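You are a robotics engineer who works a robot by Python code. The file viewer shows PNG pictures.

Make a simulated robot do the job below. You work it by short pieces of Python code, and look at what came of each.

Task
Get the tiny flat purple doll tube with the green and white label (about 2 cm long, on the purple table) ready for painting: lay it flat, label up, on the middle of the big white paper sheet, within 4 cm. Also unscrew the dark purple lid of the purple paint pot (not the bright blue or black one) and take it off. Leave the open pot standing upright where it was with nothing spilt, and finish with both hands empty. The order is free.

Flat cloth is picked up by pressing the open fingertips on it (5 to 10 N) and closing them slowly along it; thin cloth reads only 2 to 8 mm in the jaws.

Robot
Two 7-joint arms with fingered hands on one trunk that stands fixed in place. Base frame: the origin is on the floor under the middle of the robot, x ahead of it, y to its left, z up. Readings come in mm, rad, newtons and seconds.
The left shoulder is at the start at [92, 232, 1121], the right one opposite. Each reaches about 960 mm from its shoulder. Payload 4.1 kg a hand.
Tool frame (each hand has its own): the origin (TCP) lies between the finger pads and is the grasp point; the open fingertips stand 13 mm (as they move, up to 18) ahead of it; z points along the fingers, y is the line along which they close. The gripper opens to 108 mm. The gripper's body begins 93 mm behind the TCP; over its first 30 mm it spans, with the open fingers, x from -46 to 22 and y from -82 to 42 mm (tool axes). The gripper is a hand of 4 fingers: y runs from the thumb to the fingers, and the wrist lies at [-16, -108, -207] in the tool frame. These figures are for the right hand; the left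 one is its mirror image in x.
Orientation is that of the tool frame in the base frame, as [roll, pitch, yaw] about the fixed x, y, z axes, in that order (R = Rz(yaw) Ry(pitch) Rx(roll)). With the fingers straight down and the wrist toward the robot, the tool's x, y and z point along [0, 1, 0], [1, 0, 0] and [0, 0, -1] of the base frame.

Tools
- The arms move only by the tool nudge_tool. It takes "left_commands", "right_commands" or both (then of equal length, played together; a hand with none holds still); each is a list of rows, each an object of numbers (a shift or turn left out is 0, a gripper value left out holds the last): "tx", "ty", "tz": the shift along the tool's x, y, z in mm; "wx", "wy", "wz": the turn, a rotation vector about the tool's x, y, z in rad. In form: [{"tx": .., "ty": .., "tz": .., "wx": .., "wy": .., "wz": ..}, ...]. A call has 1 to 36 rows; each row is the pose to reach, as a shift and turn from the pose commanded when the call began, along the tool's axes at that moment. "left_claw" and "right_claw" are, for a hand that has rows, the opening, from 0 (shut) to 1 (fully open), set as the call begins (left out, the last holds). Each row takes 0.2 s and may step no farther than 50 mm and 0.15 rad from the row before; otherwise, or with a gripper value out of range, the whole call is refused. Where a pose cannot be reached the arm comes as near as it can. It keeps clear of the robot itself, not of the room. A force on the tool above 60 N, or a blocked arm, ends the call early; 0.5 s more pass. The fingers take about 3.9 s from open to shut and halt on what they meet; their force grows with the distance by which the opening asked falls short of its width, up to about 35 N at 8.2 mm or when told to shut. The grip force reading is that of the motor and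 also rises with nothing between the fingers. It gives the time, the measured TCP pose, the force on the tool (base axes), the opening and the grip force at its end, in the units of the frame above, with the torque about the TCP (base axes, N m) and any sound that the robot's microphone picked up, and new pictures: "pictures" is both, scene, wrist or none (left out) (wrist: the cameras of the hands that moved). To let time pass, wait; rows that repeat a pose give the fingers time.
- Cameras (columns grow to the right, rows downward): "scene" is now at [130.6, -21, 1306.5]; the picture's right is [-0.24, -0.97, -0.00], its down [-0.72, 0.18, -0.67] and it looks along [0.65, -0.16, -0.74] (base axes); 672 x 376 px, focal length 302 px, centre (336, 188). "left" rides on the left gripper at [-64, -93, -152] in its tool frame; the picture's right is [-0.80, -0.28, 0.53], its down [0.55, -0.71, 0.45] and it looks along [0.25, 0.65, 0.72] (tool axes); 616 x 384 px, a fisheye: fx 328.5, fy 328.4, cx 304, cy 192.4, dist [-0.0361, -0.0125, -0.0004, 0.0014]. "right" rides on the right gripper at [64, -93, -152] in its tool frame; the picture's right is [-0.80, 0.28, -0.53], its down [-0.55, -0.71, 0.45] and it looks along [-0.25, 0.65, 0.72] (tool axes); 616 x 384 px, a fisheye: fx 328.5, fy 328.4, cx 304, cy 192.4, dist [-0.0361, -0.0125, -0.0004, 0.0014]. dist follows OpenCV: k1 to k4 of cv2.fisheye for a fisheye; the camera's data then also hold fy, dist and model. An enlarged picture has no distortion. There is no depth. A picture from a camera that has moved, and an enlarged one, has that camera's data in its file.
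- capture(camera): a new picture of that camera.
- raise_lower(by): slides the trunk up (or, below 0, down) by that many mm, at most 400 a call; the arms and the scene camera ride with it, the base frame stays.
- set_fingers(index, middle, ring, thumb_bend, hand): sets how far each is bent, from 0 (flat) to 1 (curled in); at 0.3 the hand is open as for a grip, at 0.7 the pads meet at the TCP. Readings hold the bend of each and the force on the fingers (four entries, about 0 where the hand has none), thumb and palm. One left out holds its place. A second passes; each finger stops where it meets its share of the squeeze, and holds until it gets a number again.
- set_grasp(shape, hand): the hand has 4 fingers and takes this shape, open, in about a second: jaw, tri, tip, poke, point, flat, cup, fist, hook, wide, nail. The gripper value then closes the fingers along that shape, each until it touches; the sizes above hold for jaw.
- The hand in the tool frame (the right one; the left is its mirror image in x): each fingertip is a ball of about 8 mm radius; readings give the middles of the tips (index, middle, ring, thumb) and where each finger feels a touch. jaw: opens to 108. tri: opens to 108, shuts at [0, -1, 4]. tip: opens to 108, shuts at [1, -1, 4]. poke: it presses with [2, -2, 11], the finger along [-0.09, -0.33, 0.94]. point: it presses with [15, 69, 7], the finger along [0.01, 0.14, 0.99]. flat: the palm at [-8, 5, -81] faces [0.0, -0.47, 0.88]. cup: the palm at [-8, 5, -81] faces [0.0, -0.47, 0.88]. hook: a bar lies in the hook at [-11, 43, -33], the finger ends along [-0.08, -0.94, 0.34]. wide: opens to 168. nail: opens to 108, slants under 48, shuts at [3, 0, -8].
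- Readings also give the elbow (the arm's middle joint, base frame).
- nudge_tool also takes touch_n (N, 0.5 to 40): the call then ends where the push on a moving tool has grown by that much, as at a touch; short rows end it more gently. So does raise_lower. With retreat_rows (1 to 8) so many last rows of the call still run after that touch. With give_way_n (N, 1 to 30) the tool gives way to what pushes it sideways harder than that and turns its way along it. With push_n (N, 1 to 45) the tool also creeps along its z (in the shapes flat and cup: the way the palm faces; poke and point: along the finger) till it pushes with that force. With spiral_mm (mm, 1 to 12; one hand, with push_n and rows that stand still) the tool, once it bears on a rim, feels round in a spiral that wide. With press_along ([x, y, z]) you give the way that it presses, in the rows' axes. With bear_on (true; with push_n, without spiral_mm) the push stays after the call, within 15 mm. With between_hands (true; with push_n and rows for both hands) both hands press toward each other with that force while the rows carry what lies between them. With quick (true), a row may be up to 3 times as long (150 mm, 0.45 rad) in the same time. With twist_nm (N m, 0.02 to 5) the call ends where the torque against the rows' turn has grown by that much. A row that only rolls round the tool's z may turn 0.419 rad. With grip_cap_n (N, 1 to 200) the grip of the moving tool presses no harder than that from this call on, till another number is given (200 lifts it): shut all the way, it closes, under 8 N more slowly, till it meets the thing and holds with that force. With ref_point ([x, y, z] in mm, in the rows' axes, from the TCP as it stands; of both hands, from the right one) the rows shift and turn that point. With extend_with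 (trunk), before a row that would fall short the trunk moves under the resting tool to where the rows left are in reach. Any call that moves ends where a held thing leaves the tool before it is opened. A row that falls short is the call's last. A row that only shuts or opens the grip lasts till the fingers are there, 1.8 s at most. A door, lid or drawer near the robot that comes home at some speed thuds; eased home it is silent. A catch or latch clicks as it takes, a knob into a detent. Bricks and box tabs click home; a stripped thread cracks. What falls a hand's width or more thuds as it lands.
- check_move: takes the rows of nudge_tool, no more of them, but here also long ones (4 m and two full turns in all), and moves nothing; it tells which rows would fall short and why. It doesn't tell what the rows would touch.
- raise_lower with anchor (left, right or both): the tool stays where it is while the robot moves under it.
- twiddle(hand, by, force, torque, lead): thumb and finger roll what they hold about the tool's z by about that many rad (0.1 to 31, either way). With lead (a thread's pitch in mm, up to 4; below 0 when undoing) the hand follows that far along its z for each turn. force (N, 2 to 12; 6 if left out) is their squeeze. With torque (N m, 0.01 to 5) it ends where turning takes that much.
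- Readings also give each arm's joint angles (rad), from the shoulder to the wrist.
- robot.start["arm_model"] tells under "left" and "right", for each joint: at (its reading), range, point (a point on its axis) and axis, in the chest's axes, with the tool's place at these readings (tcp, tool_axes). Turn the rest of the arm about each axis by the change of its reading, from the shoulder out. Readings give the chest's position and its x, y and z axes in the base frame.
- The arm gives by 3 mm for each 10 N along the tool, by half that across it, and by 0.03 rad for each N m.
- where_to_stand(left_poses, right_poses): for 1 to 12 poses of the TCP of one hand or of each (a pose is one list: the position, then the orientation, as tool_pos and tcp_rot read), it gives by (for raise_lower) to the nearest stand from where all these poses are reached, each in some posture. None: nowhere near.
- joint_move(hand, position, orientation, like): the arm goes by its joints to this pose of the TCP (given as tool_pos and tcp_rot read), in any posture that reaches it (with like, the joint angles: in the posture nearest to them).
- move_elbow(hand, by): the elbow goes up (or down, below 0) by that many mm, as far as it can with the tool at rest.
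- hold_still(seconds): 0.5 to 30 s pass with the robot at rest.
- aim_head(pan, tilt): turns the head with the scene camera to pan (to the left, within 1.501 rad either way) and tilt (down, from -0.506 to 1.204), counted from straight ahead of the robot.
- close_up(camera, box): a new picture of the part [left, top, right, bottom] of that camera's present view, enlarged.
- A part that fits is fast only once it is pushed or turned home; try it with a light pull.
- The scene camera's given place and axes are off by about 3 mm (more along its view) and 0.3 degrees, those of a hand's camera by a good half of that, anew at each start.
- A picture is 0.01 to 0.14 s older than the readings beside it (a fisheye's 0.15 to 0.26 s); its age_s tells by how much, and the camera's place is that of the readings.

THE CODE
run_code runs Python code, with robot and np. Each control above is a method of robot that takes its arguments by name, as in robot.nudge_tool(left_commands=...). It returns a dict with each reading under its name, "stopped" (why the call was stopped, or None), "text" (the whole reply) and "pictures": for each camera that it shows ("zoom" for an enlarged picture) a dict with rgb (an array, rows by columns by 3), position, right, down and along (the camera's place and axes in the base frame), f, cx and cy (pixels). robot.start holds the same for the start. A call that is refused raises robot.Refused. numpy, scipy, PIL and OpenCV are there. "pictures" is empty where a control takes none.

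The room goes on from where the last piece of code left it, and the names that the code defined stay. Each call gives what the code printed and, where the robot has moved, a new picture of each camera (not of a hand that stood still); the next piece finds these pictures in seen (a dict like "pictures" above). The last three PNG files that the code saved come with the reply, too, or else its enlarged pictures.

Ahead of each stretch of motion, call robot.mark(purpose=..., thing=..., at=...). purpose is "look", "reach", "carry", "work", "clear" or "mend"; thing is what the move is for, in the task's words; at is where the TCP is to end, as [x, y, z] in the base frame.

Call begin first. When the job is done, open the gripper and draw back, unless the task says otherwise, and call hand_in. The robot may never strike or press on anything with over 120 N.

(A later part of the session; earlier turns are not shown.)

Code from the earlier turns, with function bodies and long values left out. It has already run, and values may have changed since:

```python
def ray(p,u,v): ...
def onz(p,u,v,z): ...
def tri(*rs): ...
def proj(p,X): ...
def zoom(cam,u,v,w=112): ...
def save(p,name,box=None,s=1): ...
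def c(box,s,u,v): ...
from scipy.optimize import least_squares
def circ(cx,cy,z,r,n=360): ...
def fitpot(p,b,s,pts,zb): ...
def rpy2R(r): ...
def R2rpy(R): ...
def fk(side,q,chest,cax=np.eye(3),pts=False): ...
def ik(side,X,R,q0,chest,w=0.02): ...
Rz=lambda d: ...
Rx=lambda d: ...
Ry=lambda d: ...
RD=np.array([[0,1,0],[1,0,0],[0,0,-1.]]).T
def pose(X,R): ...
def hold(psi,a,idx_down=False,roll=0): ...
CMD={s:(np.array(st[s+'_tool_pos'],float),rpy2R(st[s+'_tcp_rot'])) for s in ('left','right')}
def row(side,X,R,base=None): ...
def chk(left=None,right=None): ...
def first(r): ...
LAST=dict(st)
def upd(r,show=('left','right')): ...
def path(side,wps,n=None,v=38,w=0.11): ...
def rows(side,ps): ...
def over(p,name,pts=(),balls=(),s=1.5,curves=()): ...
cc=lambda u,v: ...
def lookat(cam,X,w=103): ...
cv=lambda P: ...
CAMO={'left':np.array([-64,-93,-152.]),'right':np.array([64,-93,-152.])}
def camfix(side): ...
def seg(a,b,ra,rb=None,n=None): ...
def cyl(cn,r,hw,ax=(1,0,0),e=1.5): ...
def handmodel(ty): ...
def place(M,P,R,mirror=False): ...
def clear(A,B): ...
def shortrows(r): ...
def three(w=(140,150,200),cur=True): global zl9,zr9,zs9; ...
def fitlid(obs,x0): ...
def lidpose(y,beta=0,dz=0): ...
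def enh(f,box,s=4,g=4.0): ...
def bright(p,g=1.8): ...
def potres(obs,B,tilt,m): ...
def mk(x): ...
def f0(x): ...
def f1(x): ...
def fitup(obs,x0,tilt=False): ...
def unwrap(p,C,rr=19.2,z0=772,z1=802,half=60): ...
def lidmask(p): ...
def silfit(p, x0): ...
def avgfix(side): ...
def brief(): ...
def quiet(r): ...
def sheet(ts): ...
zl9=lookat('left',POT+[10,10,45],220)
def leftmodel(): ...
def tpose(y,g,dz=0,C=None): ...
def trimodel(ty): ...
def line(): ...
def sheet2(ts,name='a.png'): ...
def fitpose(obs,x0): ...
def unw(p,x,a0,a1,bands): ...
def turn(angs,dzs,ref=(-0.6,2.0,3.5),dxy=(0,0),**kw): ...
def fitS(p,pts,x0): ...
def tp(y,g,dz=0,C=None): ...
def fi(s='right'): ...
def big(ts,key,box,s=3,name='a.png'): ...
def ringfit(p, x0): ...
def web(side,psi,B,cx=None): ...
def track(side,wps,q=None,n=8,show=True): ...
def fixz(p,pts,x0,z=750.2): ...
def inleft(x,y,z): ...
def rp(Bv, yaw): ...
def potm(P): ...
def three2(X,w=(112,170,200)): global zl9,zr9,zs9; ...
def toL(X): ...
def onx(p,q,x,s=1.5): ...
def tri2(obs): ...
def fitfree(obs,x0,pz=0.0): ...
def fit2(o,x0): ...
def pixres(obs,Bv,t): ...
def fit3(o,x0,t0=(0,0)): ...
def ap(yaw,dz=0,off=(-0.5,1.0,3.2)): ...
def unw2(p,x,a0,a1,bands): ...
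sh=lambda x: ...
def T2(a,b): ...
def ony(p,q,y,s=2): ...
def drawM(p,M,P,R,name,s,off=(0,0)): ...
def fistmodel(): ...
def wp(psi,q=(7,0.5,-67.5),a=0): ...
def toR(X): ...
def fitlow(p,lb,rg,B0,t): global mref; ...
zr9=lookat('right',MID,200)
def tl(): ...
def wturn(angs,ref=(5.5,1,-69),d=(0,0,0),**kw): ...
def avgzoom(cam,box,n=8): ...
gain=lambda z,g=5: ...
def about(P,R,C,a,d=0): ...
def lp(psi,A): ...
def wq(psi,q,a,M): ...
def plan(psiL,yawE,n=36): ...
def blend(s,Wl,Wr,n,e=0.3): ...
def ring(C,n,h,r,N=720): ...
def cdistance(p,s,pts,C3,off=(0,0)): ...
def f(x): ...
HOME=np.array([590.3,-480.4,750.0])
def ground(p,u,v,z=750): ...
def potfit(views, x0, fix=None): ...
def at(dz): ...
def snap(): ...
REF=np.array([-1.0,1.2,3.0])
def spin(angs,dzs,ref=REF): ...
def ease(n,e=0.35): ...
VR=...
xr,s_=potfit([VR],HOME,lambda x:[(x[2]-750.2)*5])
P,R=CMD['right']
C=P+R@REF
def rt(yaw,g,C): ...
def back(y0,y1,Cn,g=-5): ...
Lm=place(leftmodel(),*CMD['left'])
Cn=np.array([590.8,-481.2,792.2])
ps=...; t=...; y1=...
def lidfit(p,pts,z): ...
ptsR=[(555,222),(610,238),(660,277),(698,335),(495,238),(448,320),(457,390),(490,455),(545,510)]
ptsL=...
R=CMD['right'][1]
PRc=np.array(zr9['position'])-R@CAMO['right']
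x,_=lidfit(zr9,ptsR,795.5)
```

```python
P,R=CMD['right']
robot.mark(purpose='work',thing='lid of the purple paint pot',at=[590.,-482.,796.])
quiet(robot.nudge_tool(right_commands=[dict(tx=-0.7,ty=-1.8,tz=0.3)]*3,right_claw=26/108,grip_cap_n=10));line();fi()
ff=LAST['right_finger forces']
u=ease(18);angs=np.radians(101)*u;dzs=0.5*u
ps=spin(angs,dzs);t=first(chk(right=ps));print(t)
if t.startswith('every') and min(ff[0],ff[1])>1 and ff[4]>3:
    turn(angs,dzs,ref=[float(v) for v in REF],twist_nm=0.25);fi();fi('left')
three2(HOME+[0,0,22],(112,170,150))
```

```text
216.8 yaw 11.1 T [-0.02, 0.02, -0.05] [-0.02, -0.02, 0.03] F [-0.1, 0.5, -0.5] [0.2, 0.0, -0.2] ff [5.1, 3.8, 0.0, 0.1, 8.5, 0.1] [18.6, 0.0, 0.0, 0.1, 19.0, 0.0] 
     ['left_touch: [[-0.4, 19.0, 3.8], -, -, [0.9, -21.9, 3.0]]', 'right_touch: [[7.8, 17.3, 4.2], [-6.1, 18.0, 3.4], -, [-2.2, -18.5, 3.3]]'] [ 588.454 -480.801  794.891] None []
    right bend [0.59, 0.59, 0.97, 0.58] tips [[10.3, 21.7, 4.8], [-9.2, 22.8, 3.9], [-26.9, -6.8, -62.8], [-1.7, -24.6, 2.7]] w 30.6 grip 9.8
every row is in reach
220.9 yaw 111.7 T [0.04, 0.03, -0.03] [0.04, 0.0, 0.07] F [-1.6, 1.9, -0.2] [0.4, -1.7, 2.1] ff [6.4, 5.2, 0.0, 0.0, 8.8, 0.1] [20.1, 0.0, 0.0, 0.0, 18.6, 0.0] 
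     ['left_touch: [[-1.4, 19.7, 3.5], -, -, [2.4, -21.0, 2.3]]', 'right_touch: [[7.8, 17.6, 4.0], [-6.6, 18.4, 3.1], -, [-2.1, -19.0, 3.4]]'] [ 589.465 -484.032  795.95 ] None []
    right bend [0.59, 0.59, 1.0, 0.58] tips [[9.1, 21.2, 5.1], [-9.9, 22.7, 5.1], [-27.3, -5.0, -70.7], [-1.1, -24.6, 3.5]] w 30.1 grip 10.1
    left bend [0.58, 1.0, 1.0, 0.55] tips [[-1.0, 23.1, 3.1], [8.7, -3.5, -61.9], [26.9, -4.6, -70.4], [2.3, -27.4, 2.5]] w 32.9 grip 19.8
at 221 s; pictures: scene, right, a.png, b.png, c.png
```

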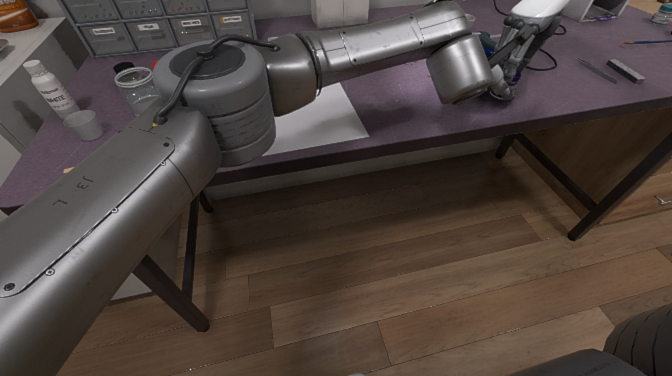

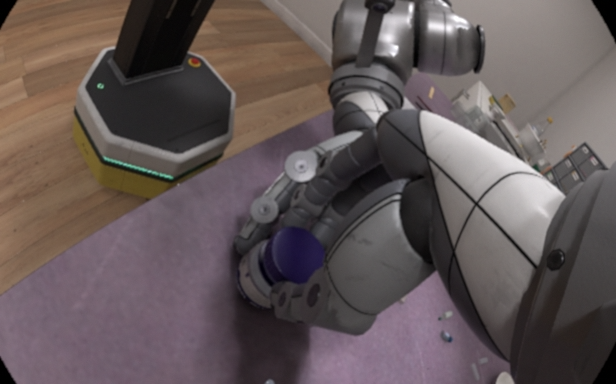

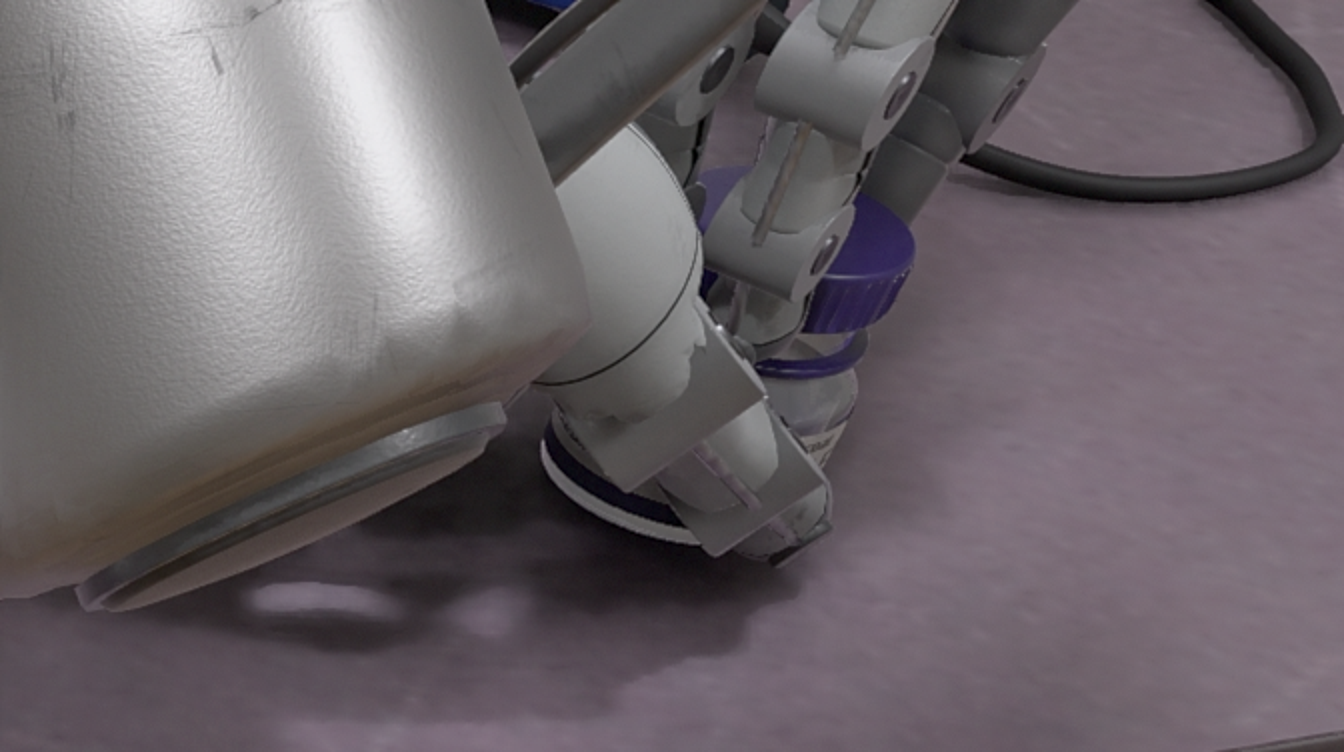

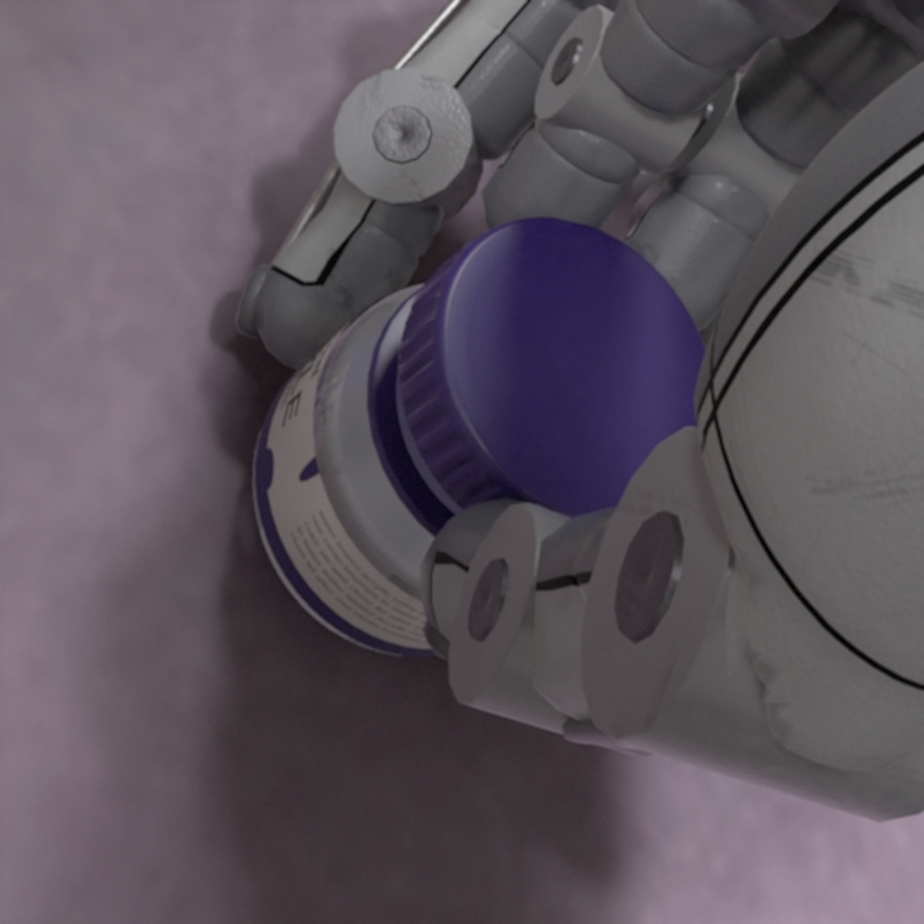

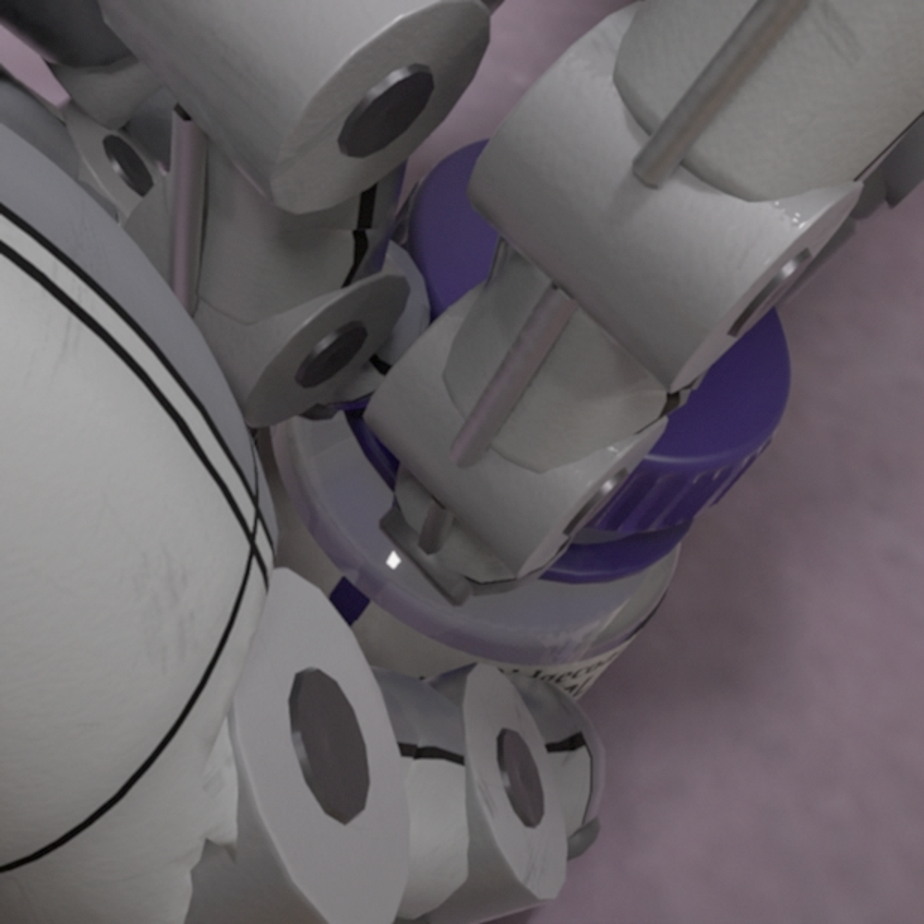

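```python
P,R=CMD['right']
for e in(12,8,5,2,0):
    ps=spin(np.radians([e*.5,e,e,e,e,e,e,e,e]),[0.2,0.5,1.5,2.5,3.5,5,7,10,14]);ps=[(p+np.array([-0.4,1.2,0])*min(1,(i+1)/2),r) for i,(p,r) in enumerate(ps)]
    t=first(chk(right=ps));c=min(clear(place(trimodel(23),*p,True),Lm)[0] for p in ps);print(e,t,c)
    if t.startswith('every') and c[0]>0.5: break
robot.mark(purpose='work',thing='lid of the purple paint pot',at=[float(v) for v in ps[-1][0]])
quiet(robot.nudge_tool(right_commands=rows('right',ps),touch_n=3));line();fi();fi('left')
three2(HOME+[0,0,22],(112,170,150))
```

```text
12 every row is in reach (1.3, 'index', 'thumb')
222.7 yaw 123.8 T [0.01, 0.05, -0.04] [0.0, 0.02, 0.06] F [0.0, 0.9, -2.1] [0.6, -0.9, 1.7] ff [5.6, 4.2, 0.0, 0.0, 8.5, 0.1] [19.2, 0.0, 0.0, 0.0, 19.1, 0.0] 
     ['left_touch: [[0.1, 18.8, 3.5], -, -, [1.6, -21.9, 3.6]]', 'right_touch: [[7.3, 17.2, 4.1], [-6.8, 18.2, 3.7], -, [-2.0, -17.8, 2.9]]'] [ 588.936 -482.055  797.344] stopped in row 6 (right hand): the force on the tool changed by as much as was asked; the commanded pose now lies on the row's line, as far along as the tool got []
    right bend [0.59, 0.59, 1.0, 0.58] tips [[9.1, 21.2, 5.1], [-9.9, 22.7, 5.1], [-27.3, -5.0, -70.7], [-1.8, -24.0, 3.0]] w 29.8 grip 10.1
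    left bend [0.58, 1.0, 1.0, 0.55] tips [[-0.3, 22.8, 4.2], [8.7, -3.5, -61.9], [26.9, -4.6, -70.4], [2.3, -27.4, 2.5]] w 32.5 grip 20.3
at 223 s; pictures: scene, right, a.png, b.png, c.png
```

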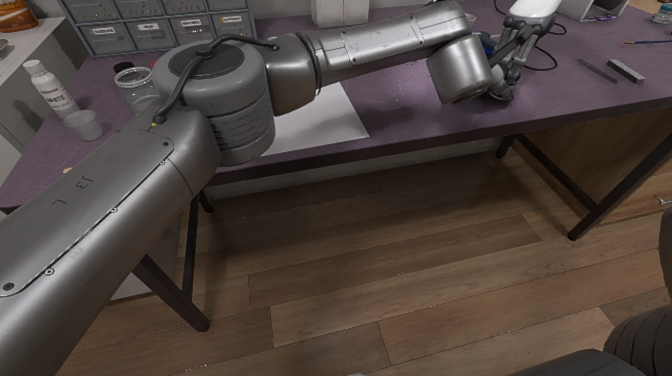

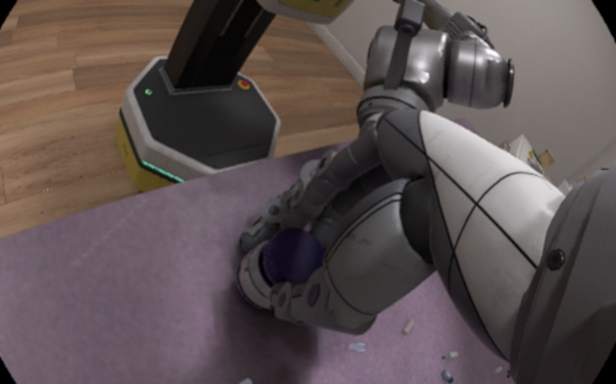

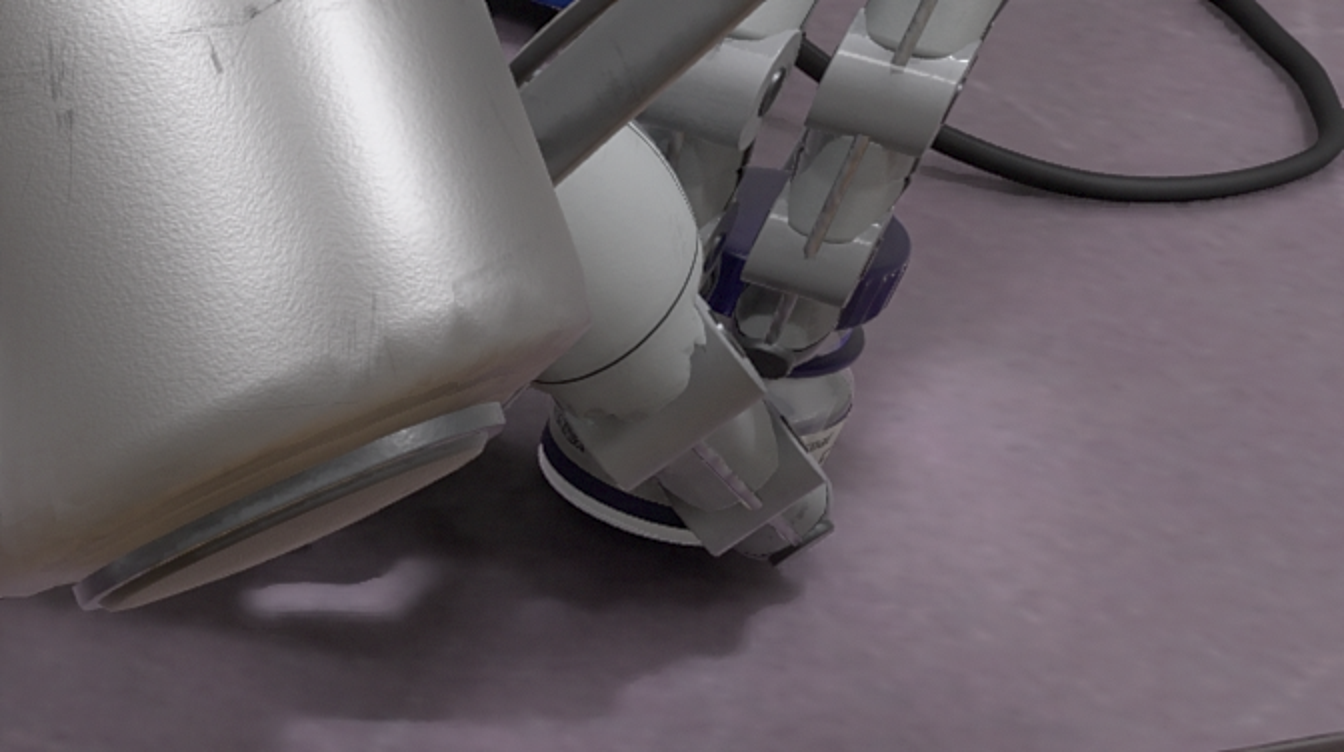

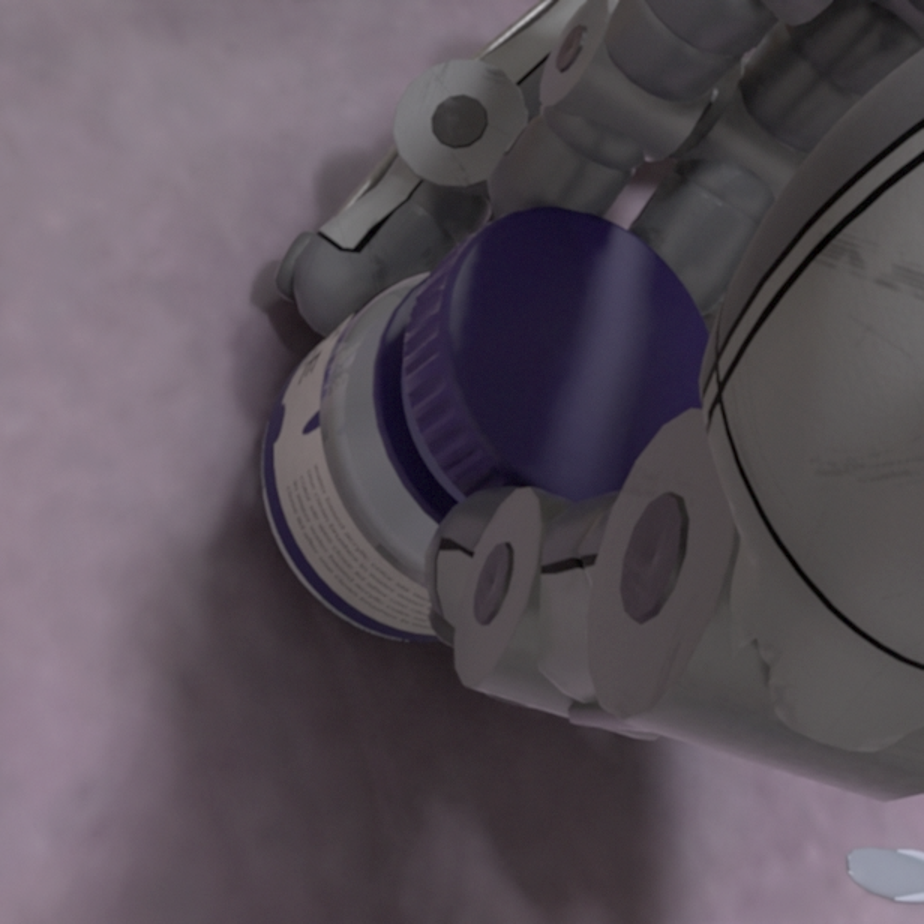

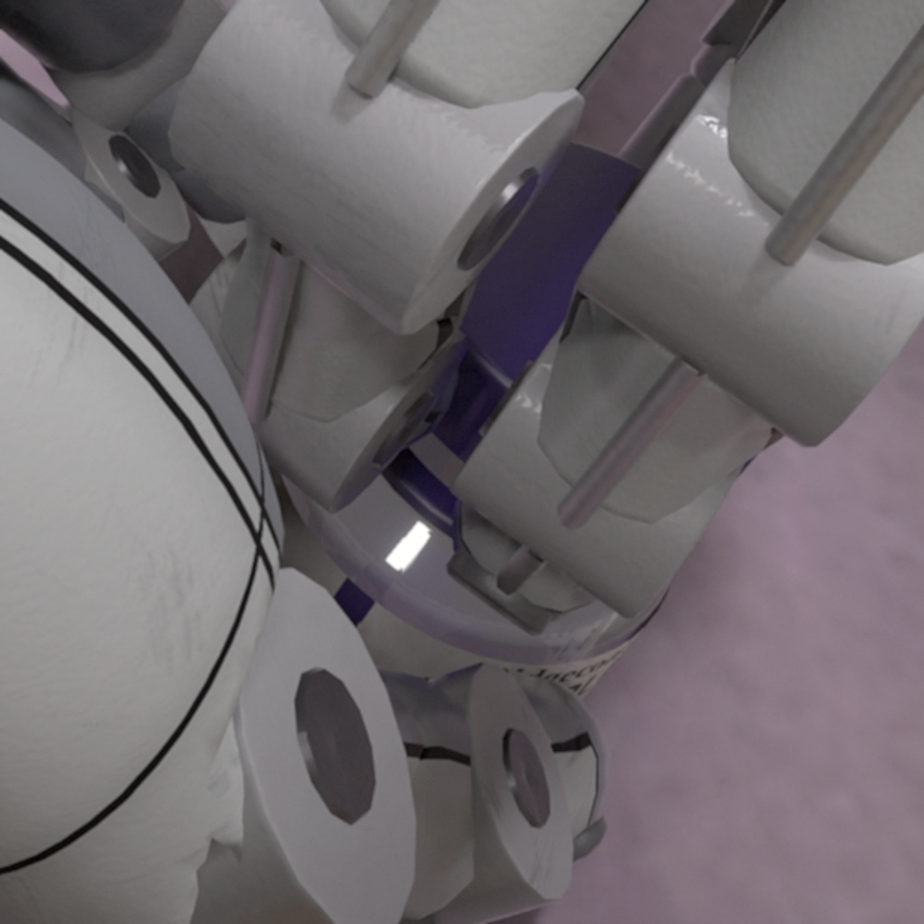

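```python
Cn=np.array([589.4,-481.6,793.0]);Lm=place(leftmodel(),*CMD['left'])
def back(y0,y1,Cn,g=-5):
    P,R=CMD['right']
    W=[(P+[0.8,-0.8,7],R),rt(y0-12,g,Cn+[0,-1,15]),rt((y0+y1)/2,g,Cn+[0,-1,16]),rt(y1+8,g,Cn+[0,-0.5,12]),rt(y1,g,Cn+[0,0,4]),rt(y1,g,Cn)]
    return [CMD['right']]*2+blend([0,.07,.19,.5,.82,.94,1],[CMD['left']]*6,W,21,0.12)[1]
for y1 in(11,13,15):
    ps=back(124,y1,Cn);t=first(chk(right=ps))
    if t.startswith('every'): break
cl=[clear(place(trimodel(28.5),*p,True),Lm)[0][0] for p in ps];print(y1,t,cl)
if t.startswith('every') and min(cl[2:])>0:
    robot.mark(purpose='reach',thing='lid of the purple paint pot',at=[float(v) for v in ps[-1][0]])
    quiet(robot.nudge_tool(right_commands=rows('right',ps),right_claw=42/108));line();fi();fi('left')
    print(CMD['right'][0],ps[-1][0])
    three2(HOME+[0,0,22],(112,170,150))
```

```text
11 every row is in reach [-0.7, -0.7, 3.2, 6.1, 8.4, 10.0, 9.8, 11.2, 13.5, 14.2, 14.0, 12.6, 11.2, 10.7, 11.0, 11.6, 11.6, 9.2, 7.5, 5.9, 4.0, 2.9, 2.6]
228.4 yaw 11.1 T [0.02, 0.02, 0.02] [0.01, 0.0, -0.01] F [-0.5, 0.0, -0.5] [-0.9, 0.6, 0.0] ff [0.0, 0.1, 0.0, 0.1, 0.1, 0.1] [18.0, 0.1, 0.0, 0.0, 18.0, 0.0] 
     ['left_touch: [[-1.0, 18.3, 3.9], -, -, [0.7, -23.4, 3.8]]'] [ 588.277 -482.11   795.05 ] None []
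    right bend [0.54, 0.54, 0.95, 0.55] tips [[10.6, 29.2, 3.5], [-10.4, 29.5, 4.1], [-26.3, -8.7, -60.0], [-1.3, -29.2, 3.5]] w 42.7 grip 0.1
    left bend [0.59, 1.0, 1.0, 0.55] tips [[-2.2, 23.1, 3.8], [8.7, -3.5, -61.9], [26.9, -4.6, -70.4], [2.3, -27.4, 2.5]] w 33.1 grip 19.8
[ 588.277 -482.11   795.05 ] [ 587.936 -481.273  796.092]
at 228 s; pictures: scene, right, a.png, b.png, c.png
```

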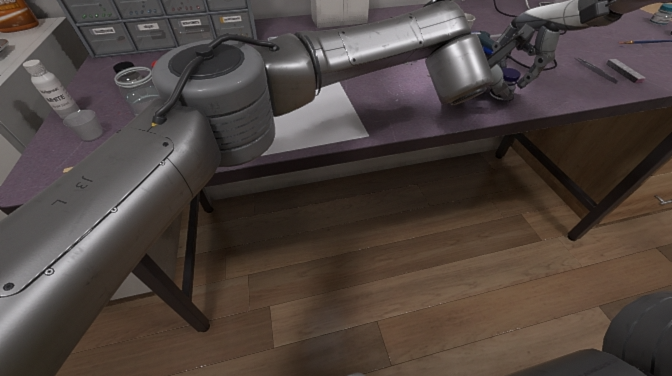

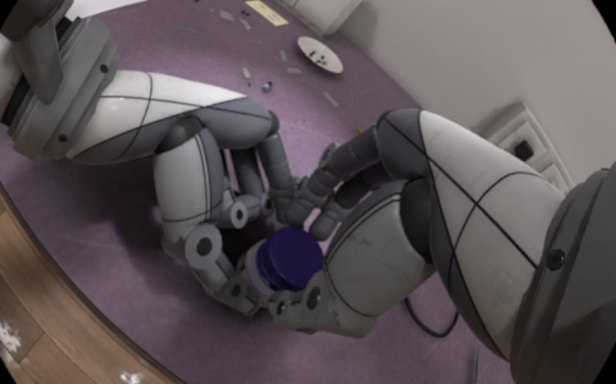

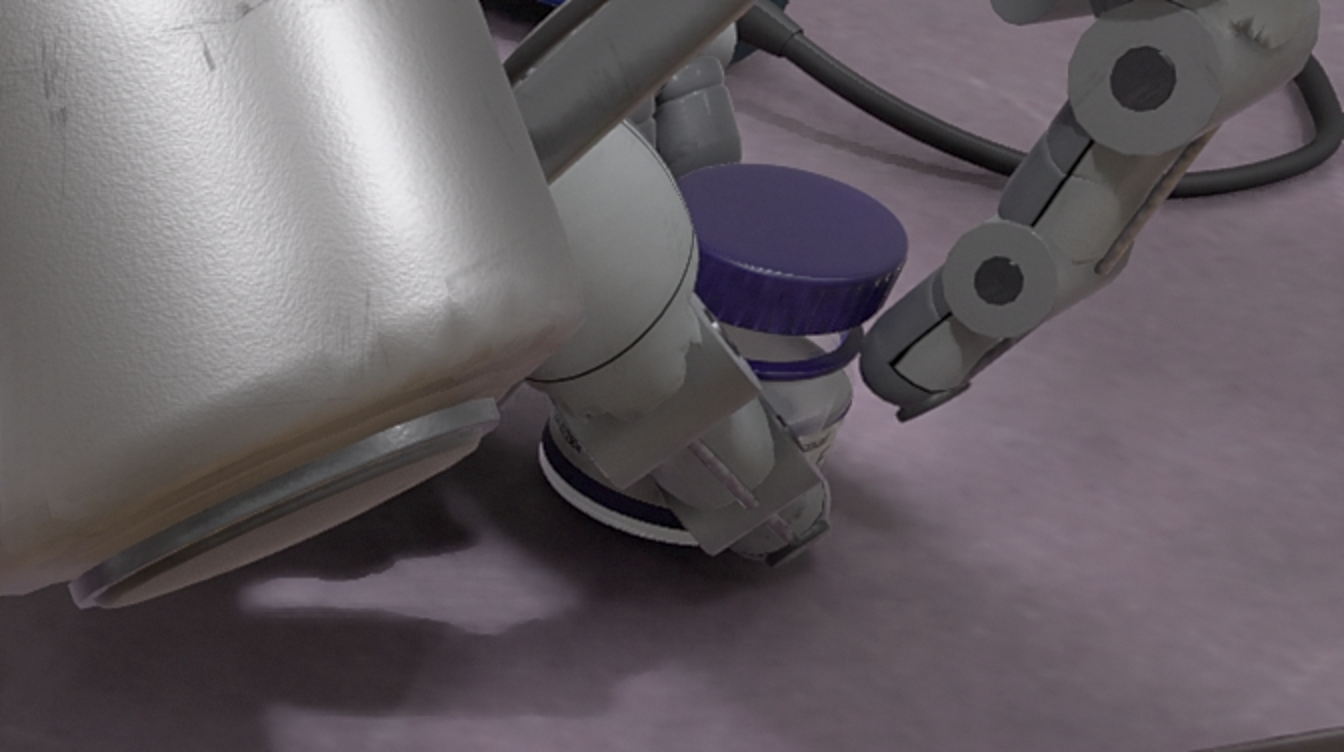

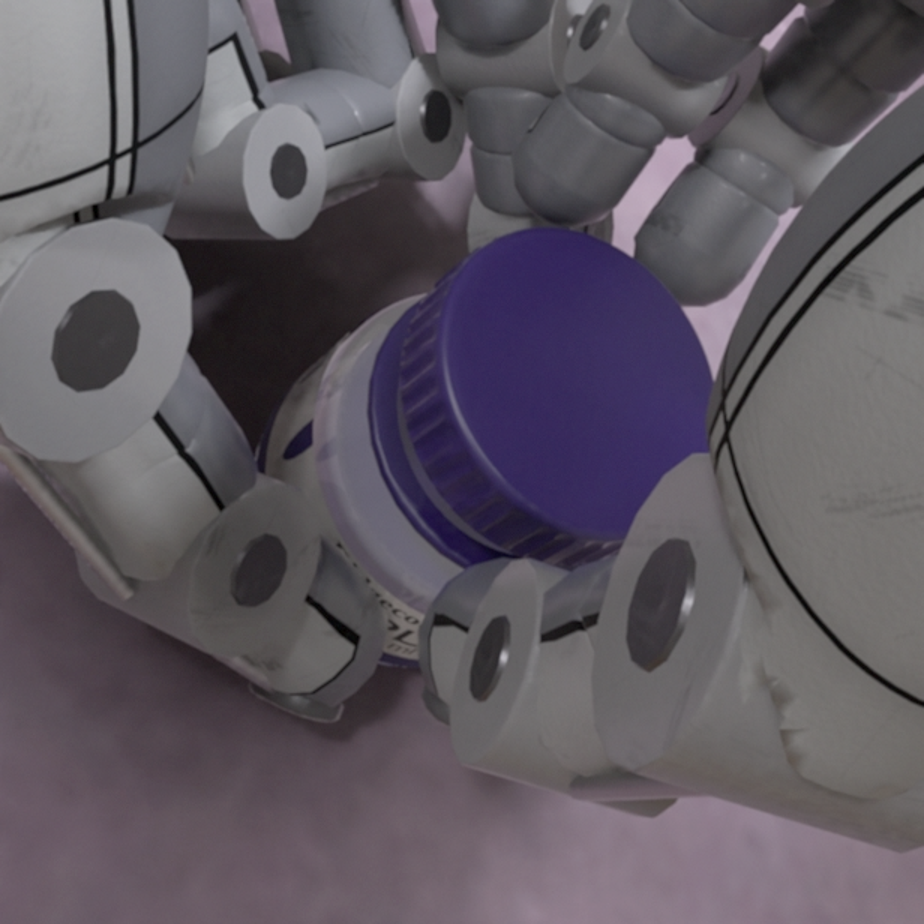

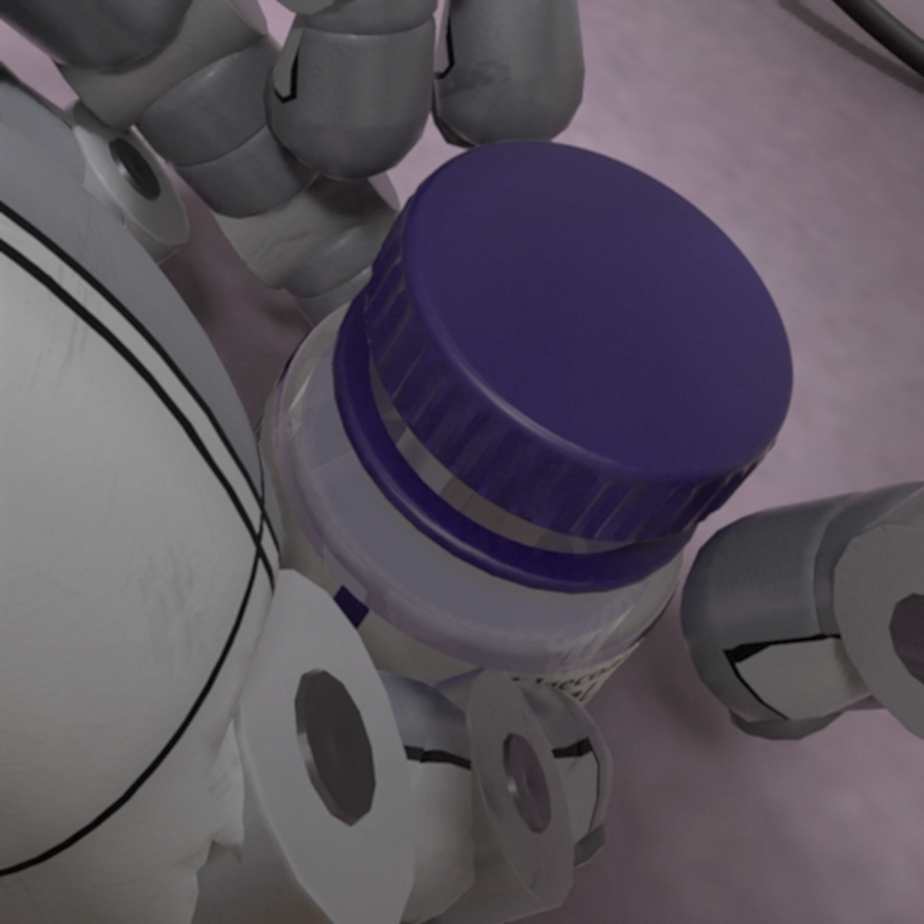

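```python
ptsR=[(548,228),(605,243),(655,281),(695,338),(490,244),(442,325),(451,395),(484,462),(540,518)]
ptsL=[(520,141),(455,157),(600,156),(680,197),(745,261),(783,330),(791,395),(406,275),(444,352),(515,420),(595,465),(680,480)]
for z in(796.5,797.5,798.5): print(z,lidfit(zr9,ptsR,z),lidfit(zl9,ptsL,z))
R=CMD['right'][1];PRc=np.array(zr9['position'])-R@CAMO['right'];x,_=lidfit(zr9,ptsR,797.4);print(PRc,R.T@(np.array([x[0],x[1],793.1])-PRc))
```

```text
796.5 (array([ 588.425, -480.773,   18.564]), np.float64(1.0950947869441325)) (array([ 588.561, -483.437,   18.98 ]), np.float64(1.5016540173930375))
797.5 (array([ 587.592, -480.48 ,   18.432]), np.float64(1.095094788947955)) (array([ 587.762, -482.54 ,   18.806]), np.float64(1.5016540170523387))
798.5 (array([ 586.76 , -480.187,   18.3  ]), np.float64(1.0950947896844834)) (array([ 586.962, -481.642,   18.631]), np.float64(1.501654015534611))
[ 588.554 -481.519  794.6  ] [ 1.159 -0.806  1.431]
at 228 s; pictures: none, as the robot has not moved
```

```python
robot.mark(purpose='work',thing='lid of the purple paint pot',at=[588.,-482.,798.])
quiet(robot.nudge_tool(right_commands=[dict(tx=1.8,ty=-1.5,tz=-1.9)]*3,right_claw=26/108,grip_cap_n=10));line();fi()
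ff=LAST['right_finger forces'];REF=np.array([-0.8,0.6,3.2])
u=ease(19);angs=np.radians(110)*u;dzs=1.1*u
ps=spin(angs,dzs,REF);t=first(chk(right=ps));print(t)
if t.startswith('every') and min(ff[0],ff[1])>1 and ff[4]>3:
    turn(angs,dzs,ref=[float(v) for v in REF],dxy=(0.3,0.3),twist_nm=0.25);fi();fi('left')
    if LAST['stopped'] is None:
        ps=spin([0]*7,[1.2,2.4,3.6,5,7.5,11,15],REF)
        quiet(robot.nudge_tool(right_commands=rows('right',ps),touch_n=3));line();fi();fi('left')
three2(HOME+[0,0,26],(112,170,170))
```

```text
229.5 yaw 11.2 T [0.0, 0.01, 0.02] [0.0, -0.01, -0.03] F [-0.5, 0.4, 0.9] [0.7, 0.6, -0.1] ff [2.1, 3.1, 0.0, 0.0, 5.2, 0.0] [18.3, 0.0, 0.0, 0.0, 18.1, 0.0] 
     ['left_touch: [[-1.0, 17.7, 4.6], -, -, [1.2, -22.6, 4.3]]', 'right_touch: [[7.4, 19.0, 2.7], [-7.9, 17.9, 3.1], -, [-0.4, -17.2, 3.3]]'] [ 587.119 -479.892  795.8  ] None []
    right bend [0.58, 0.58, 0.96, 0.58] tips [[9.0, 25.0, 4.2], [-9.3, 23.0, 4.3], [-27.0, -8.8, -60.5], [-1.3, -22.4, 3.1]] w 32.8 grip 7.3
every row is in reach
233.8 yaw 121.3 T [0.01, 0.02, -0.01] [0.02, -0.05, -0.01] F [0.6, 0.6, -1.5] [-1.5, 0.1, 0.4] ff [3.6, 4.8, 0.0, 0.0, 8.8, 0.1] [17.3, 0.0, 0.0, 0.0, 17.9, 0.0] 
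     ['left_touch: [[0.1, 18.2, 3.4], -, -, [1.3, -23.9, 3.5]]', 'right_touch: [[7.6, 17.9, 3.6], [-7.3, 17.4, 3.0], -, [-1.4, -16.8, 2.2]]'] [ 588.026 -482.294  798.166] None []
    right bend [0.59, 0.59, 1.0, 0.59] tips [[9.7, 24.1, 3.7], [-8.6, 23.2, 3.5], [-27.3, -4.5, -70.8], [-1.3, -22.4, 3.1]] w 30.5 grip 10.0
    left bend [0.59, 1.0, 1.0, 0.55] tips [[0.3, 21.8, 4.7], [8.7, -3.5, -61.9], [26.9, -4.6, -70.4], [2.3, -27.4, 2.5]] w 32.5 grip 19.4
235.7 yaw 121.3 T [0.0, 0.02, 0.0] [0.0, -0.02, -0.02] F [1.1, 0.3, -0.4] [-1.2, 0.1, 0.7] ff [3.6, 4.4, 0.0, 0.0, 8.2, 0.0] [17.9, 0.0, 0.1, 0.0, 18.0, 0.1] 
     ['left_touch: [[1.2, 17.9, 4.0], -, -, [2.2, -22.8, 4.2]]', 'right_touch: [[6.8, 17.8, 3.2], [-7.9, 17.5, 3.1], -, [-1.7, -16.6, 3.0]]'] [ 589.326 -483.044  813.566] None []
    right bend [0.59, 0.59, 1.0, 0.59] tips [[9.7, 24.1, 3.7], [-9.5, 23.4, 4.7], [-27.3, -4.5, -70.8], [-1.3, -22.4, 3.1]] w 30.5 grip 10.1
    left bend [0.59, 1.0, 1.0, 0.55] tips [[0.3, 21.8, 4.7], [8.7, -3.5, -61.9], [26.9, -4.6, -70.4], [2.3, -27.4, 2.5]] w 32.4 grip 18.8
at 236 s; pictures: scene, right, a.png, b.png, c.png
```

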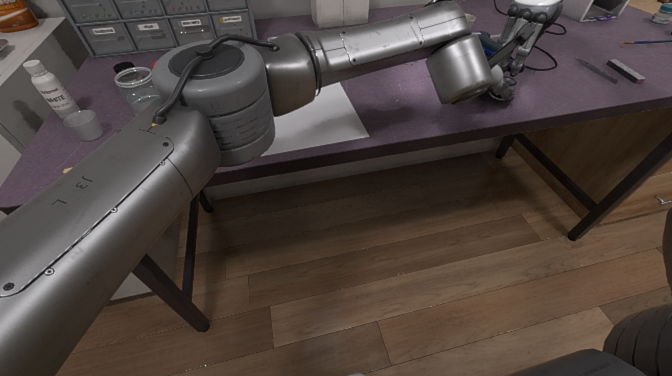

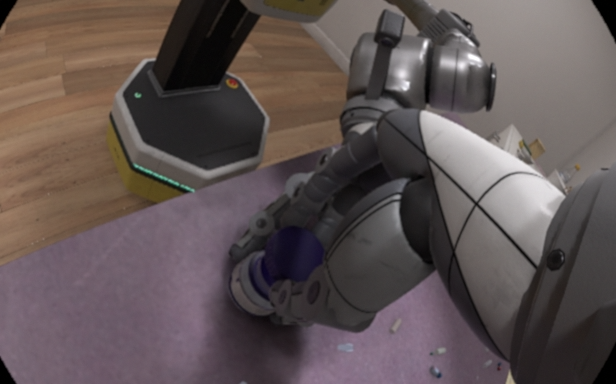

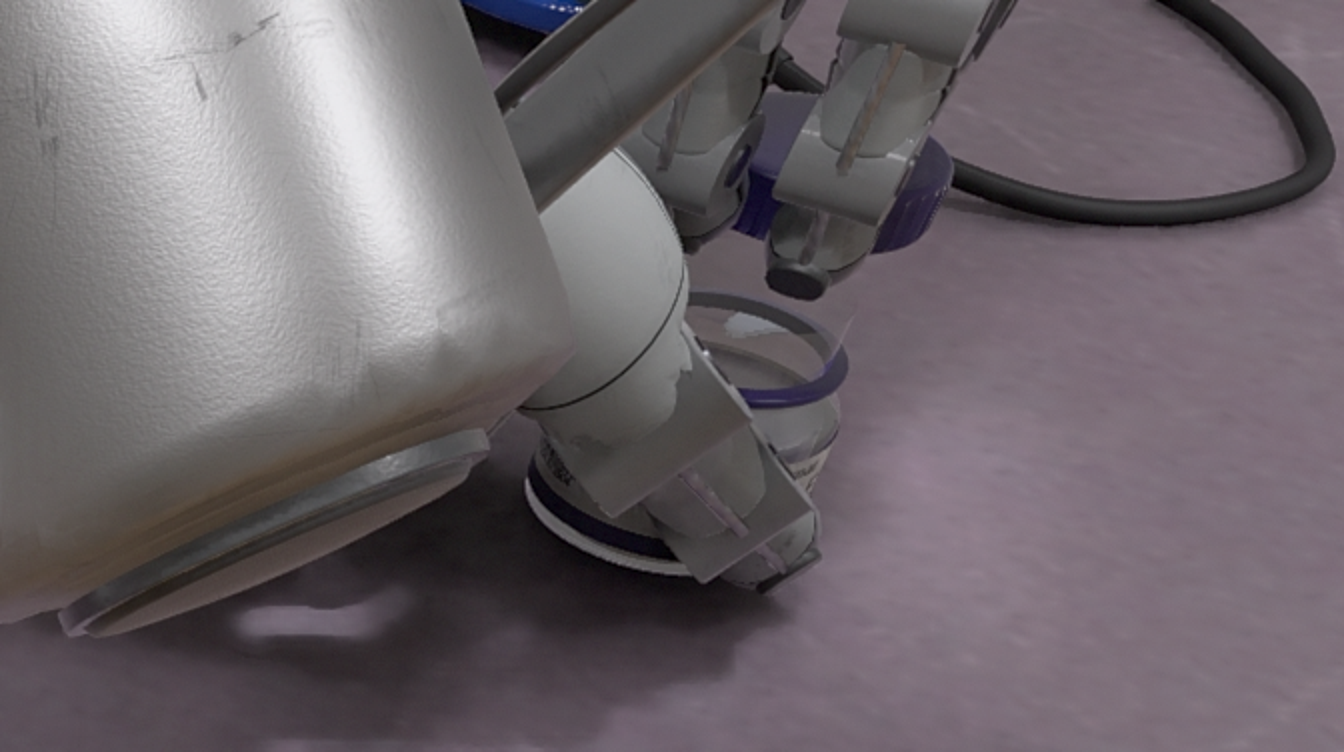

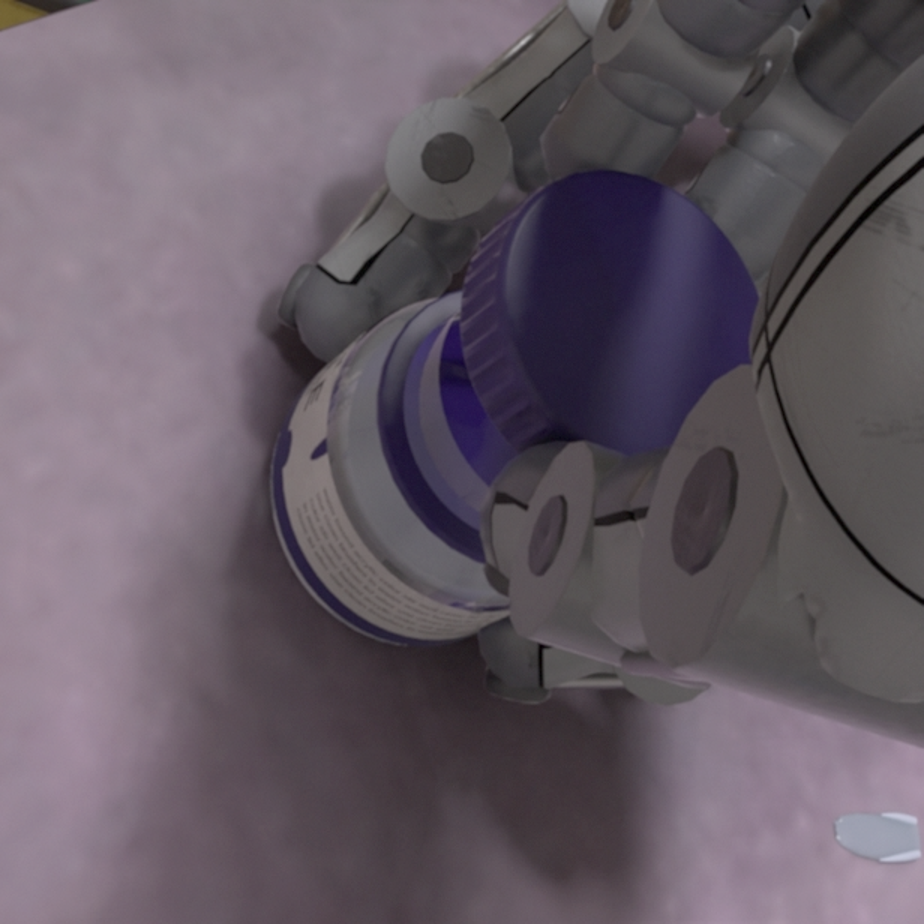

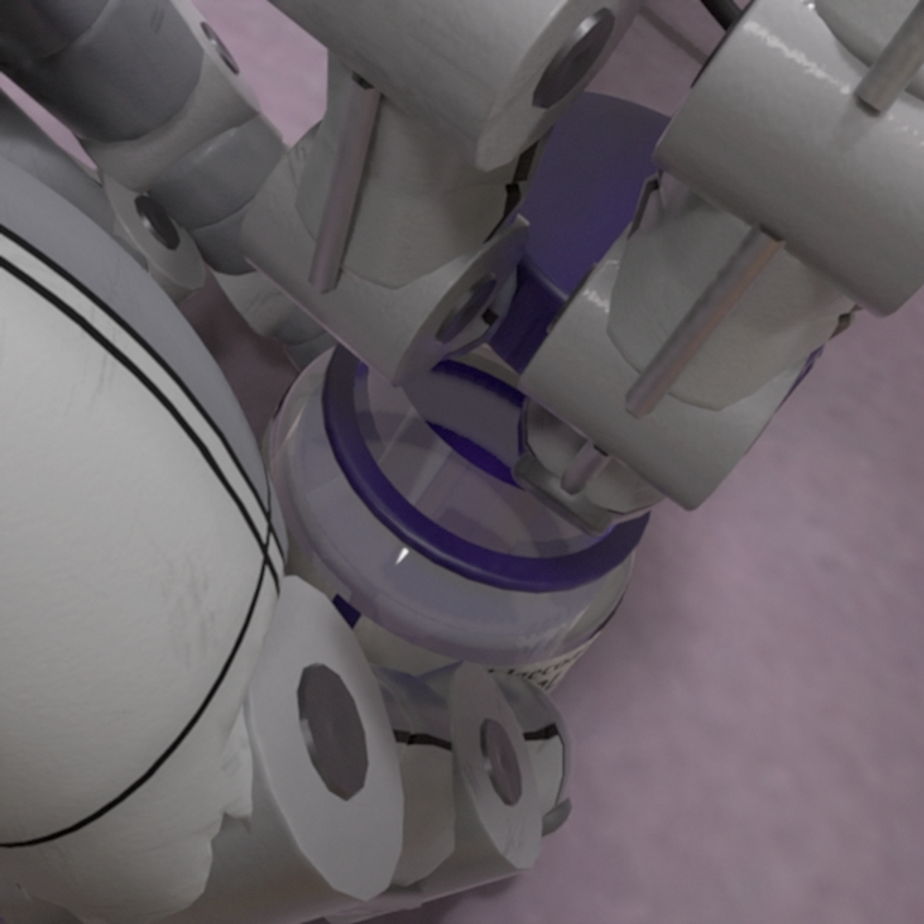

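```python
SP=np.array([572.,-572.,750.])
a=lookat('scene',SP,170);b=robot.capture(camera='right')['pictures']['right'];b=lookat('right',SP,300);c=lookat('left',SP,240)
for p,nm,s in((a,'a.png',2),(b,'b.png',1.5),(c,'c.png',1.5)): over(bright(p,1.4),nm,s=s,curves=[ring(SP,[0,0,1],0,19.3),ring(SP,[0,0,1],0,45)])
```

```text
at 236 s; pictures: a.png, b.png, c.png
```

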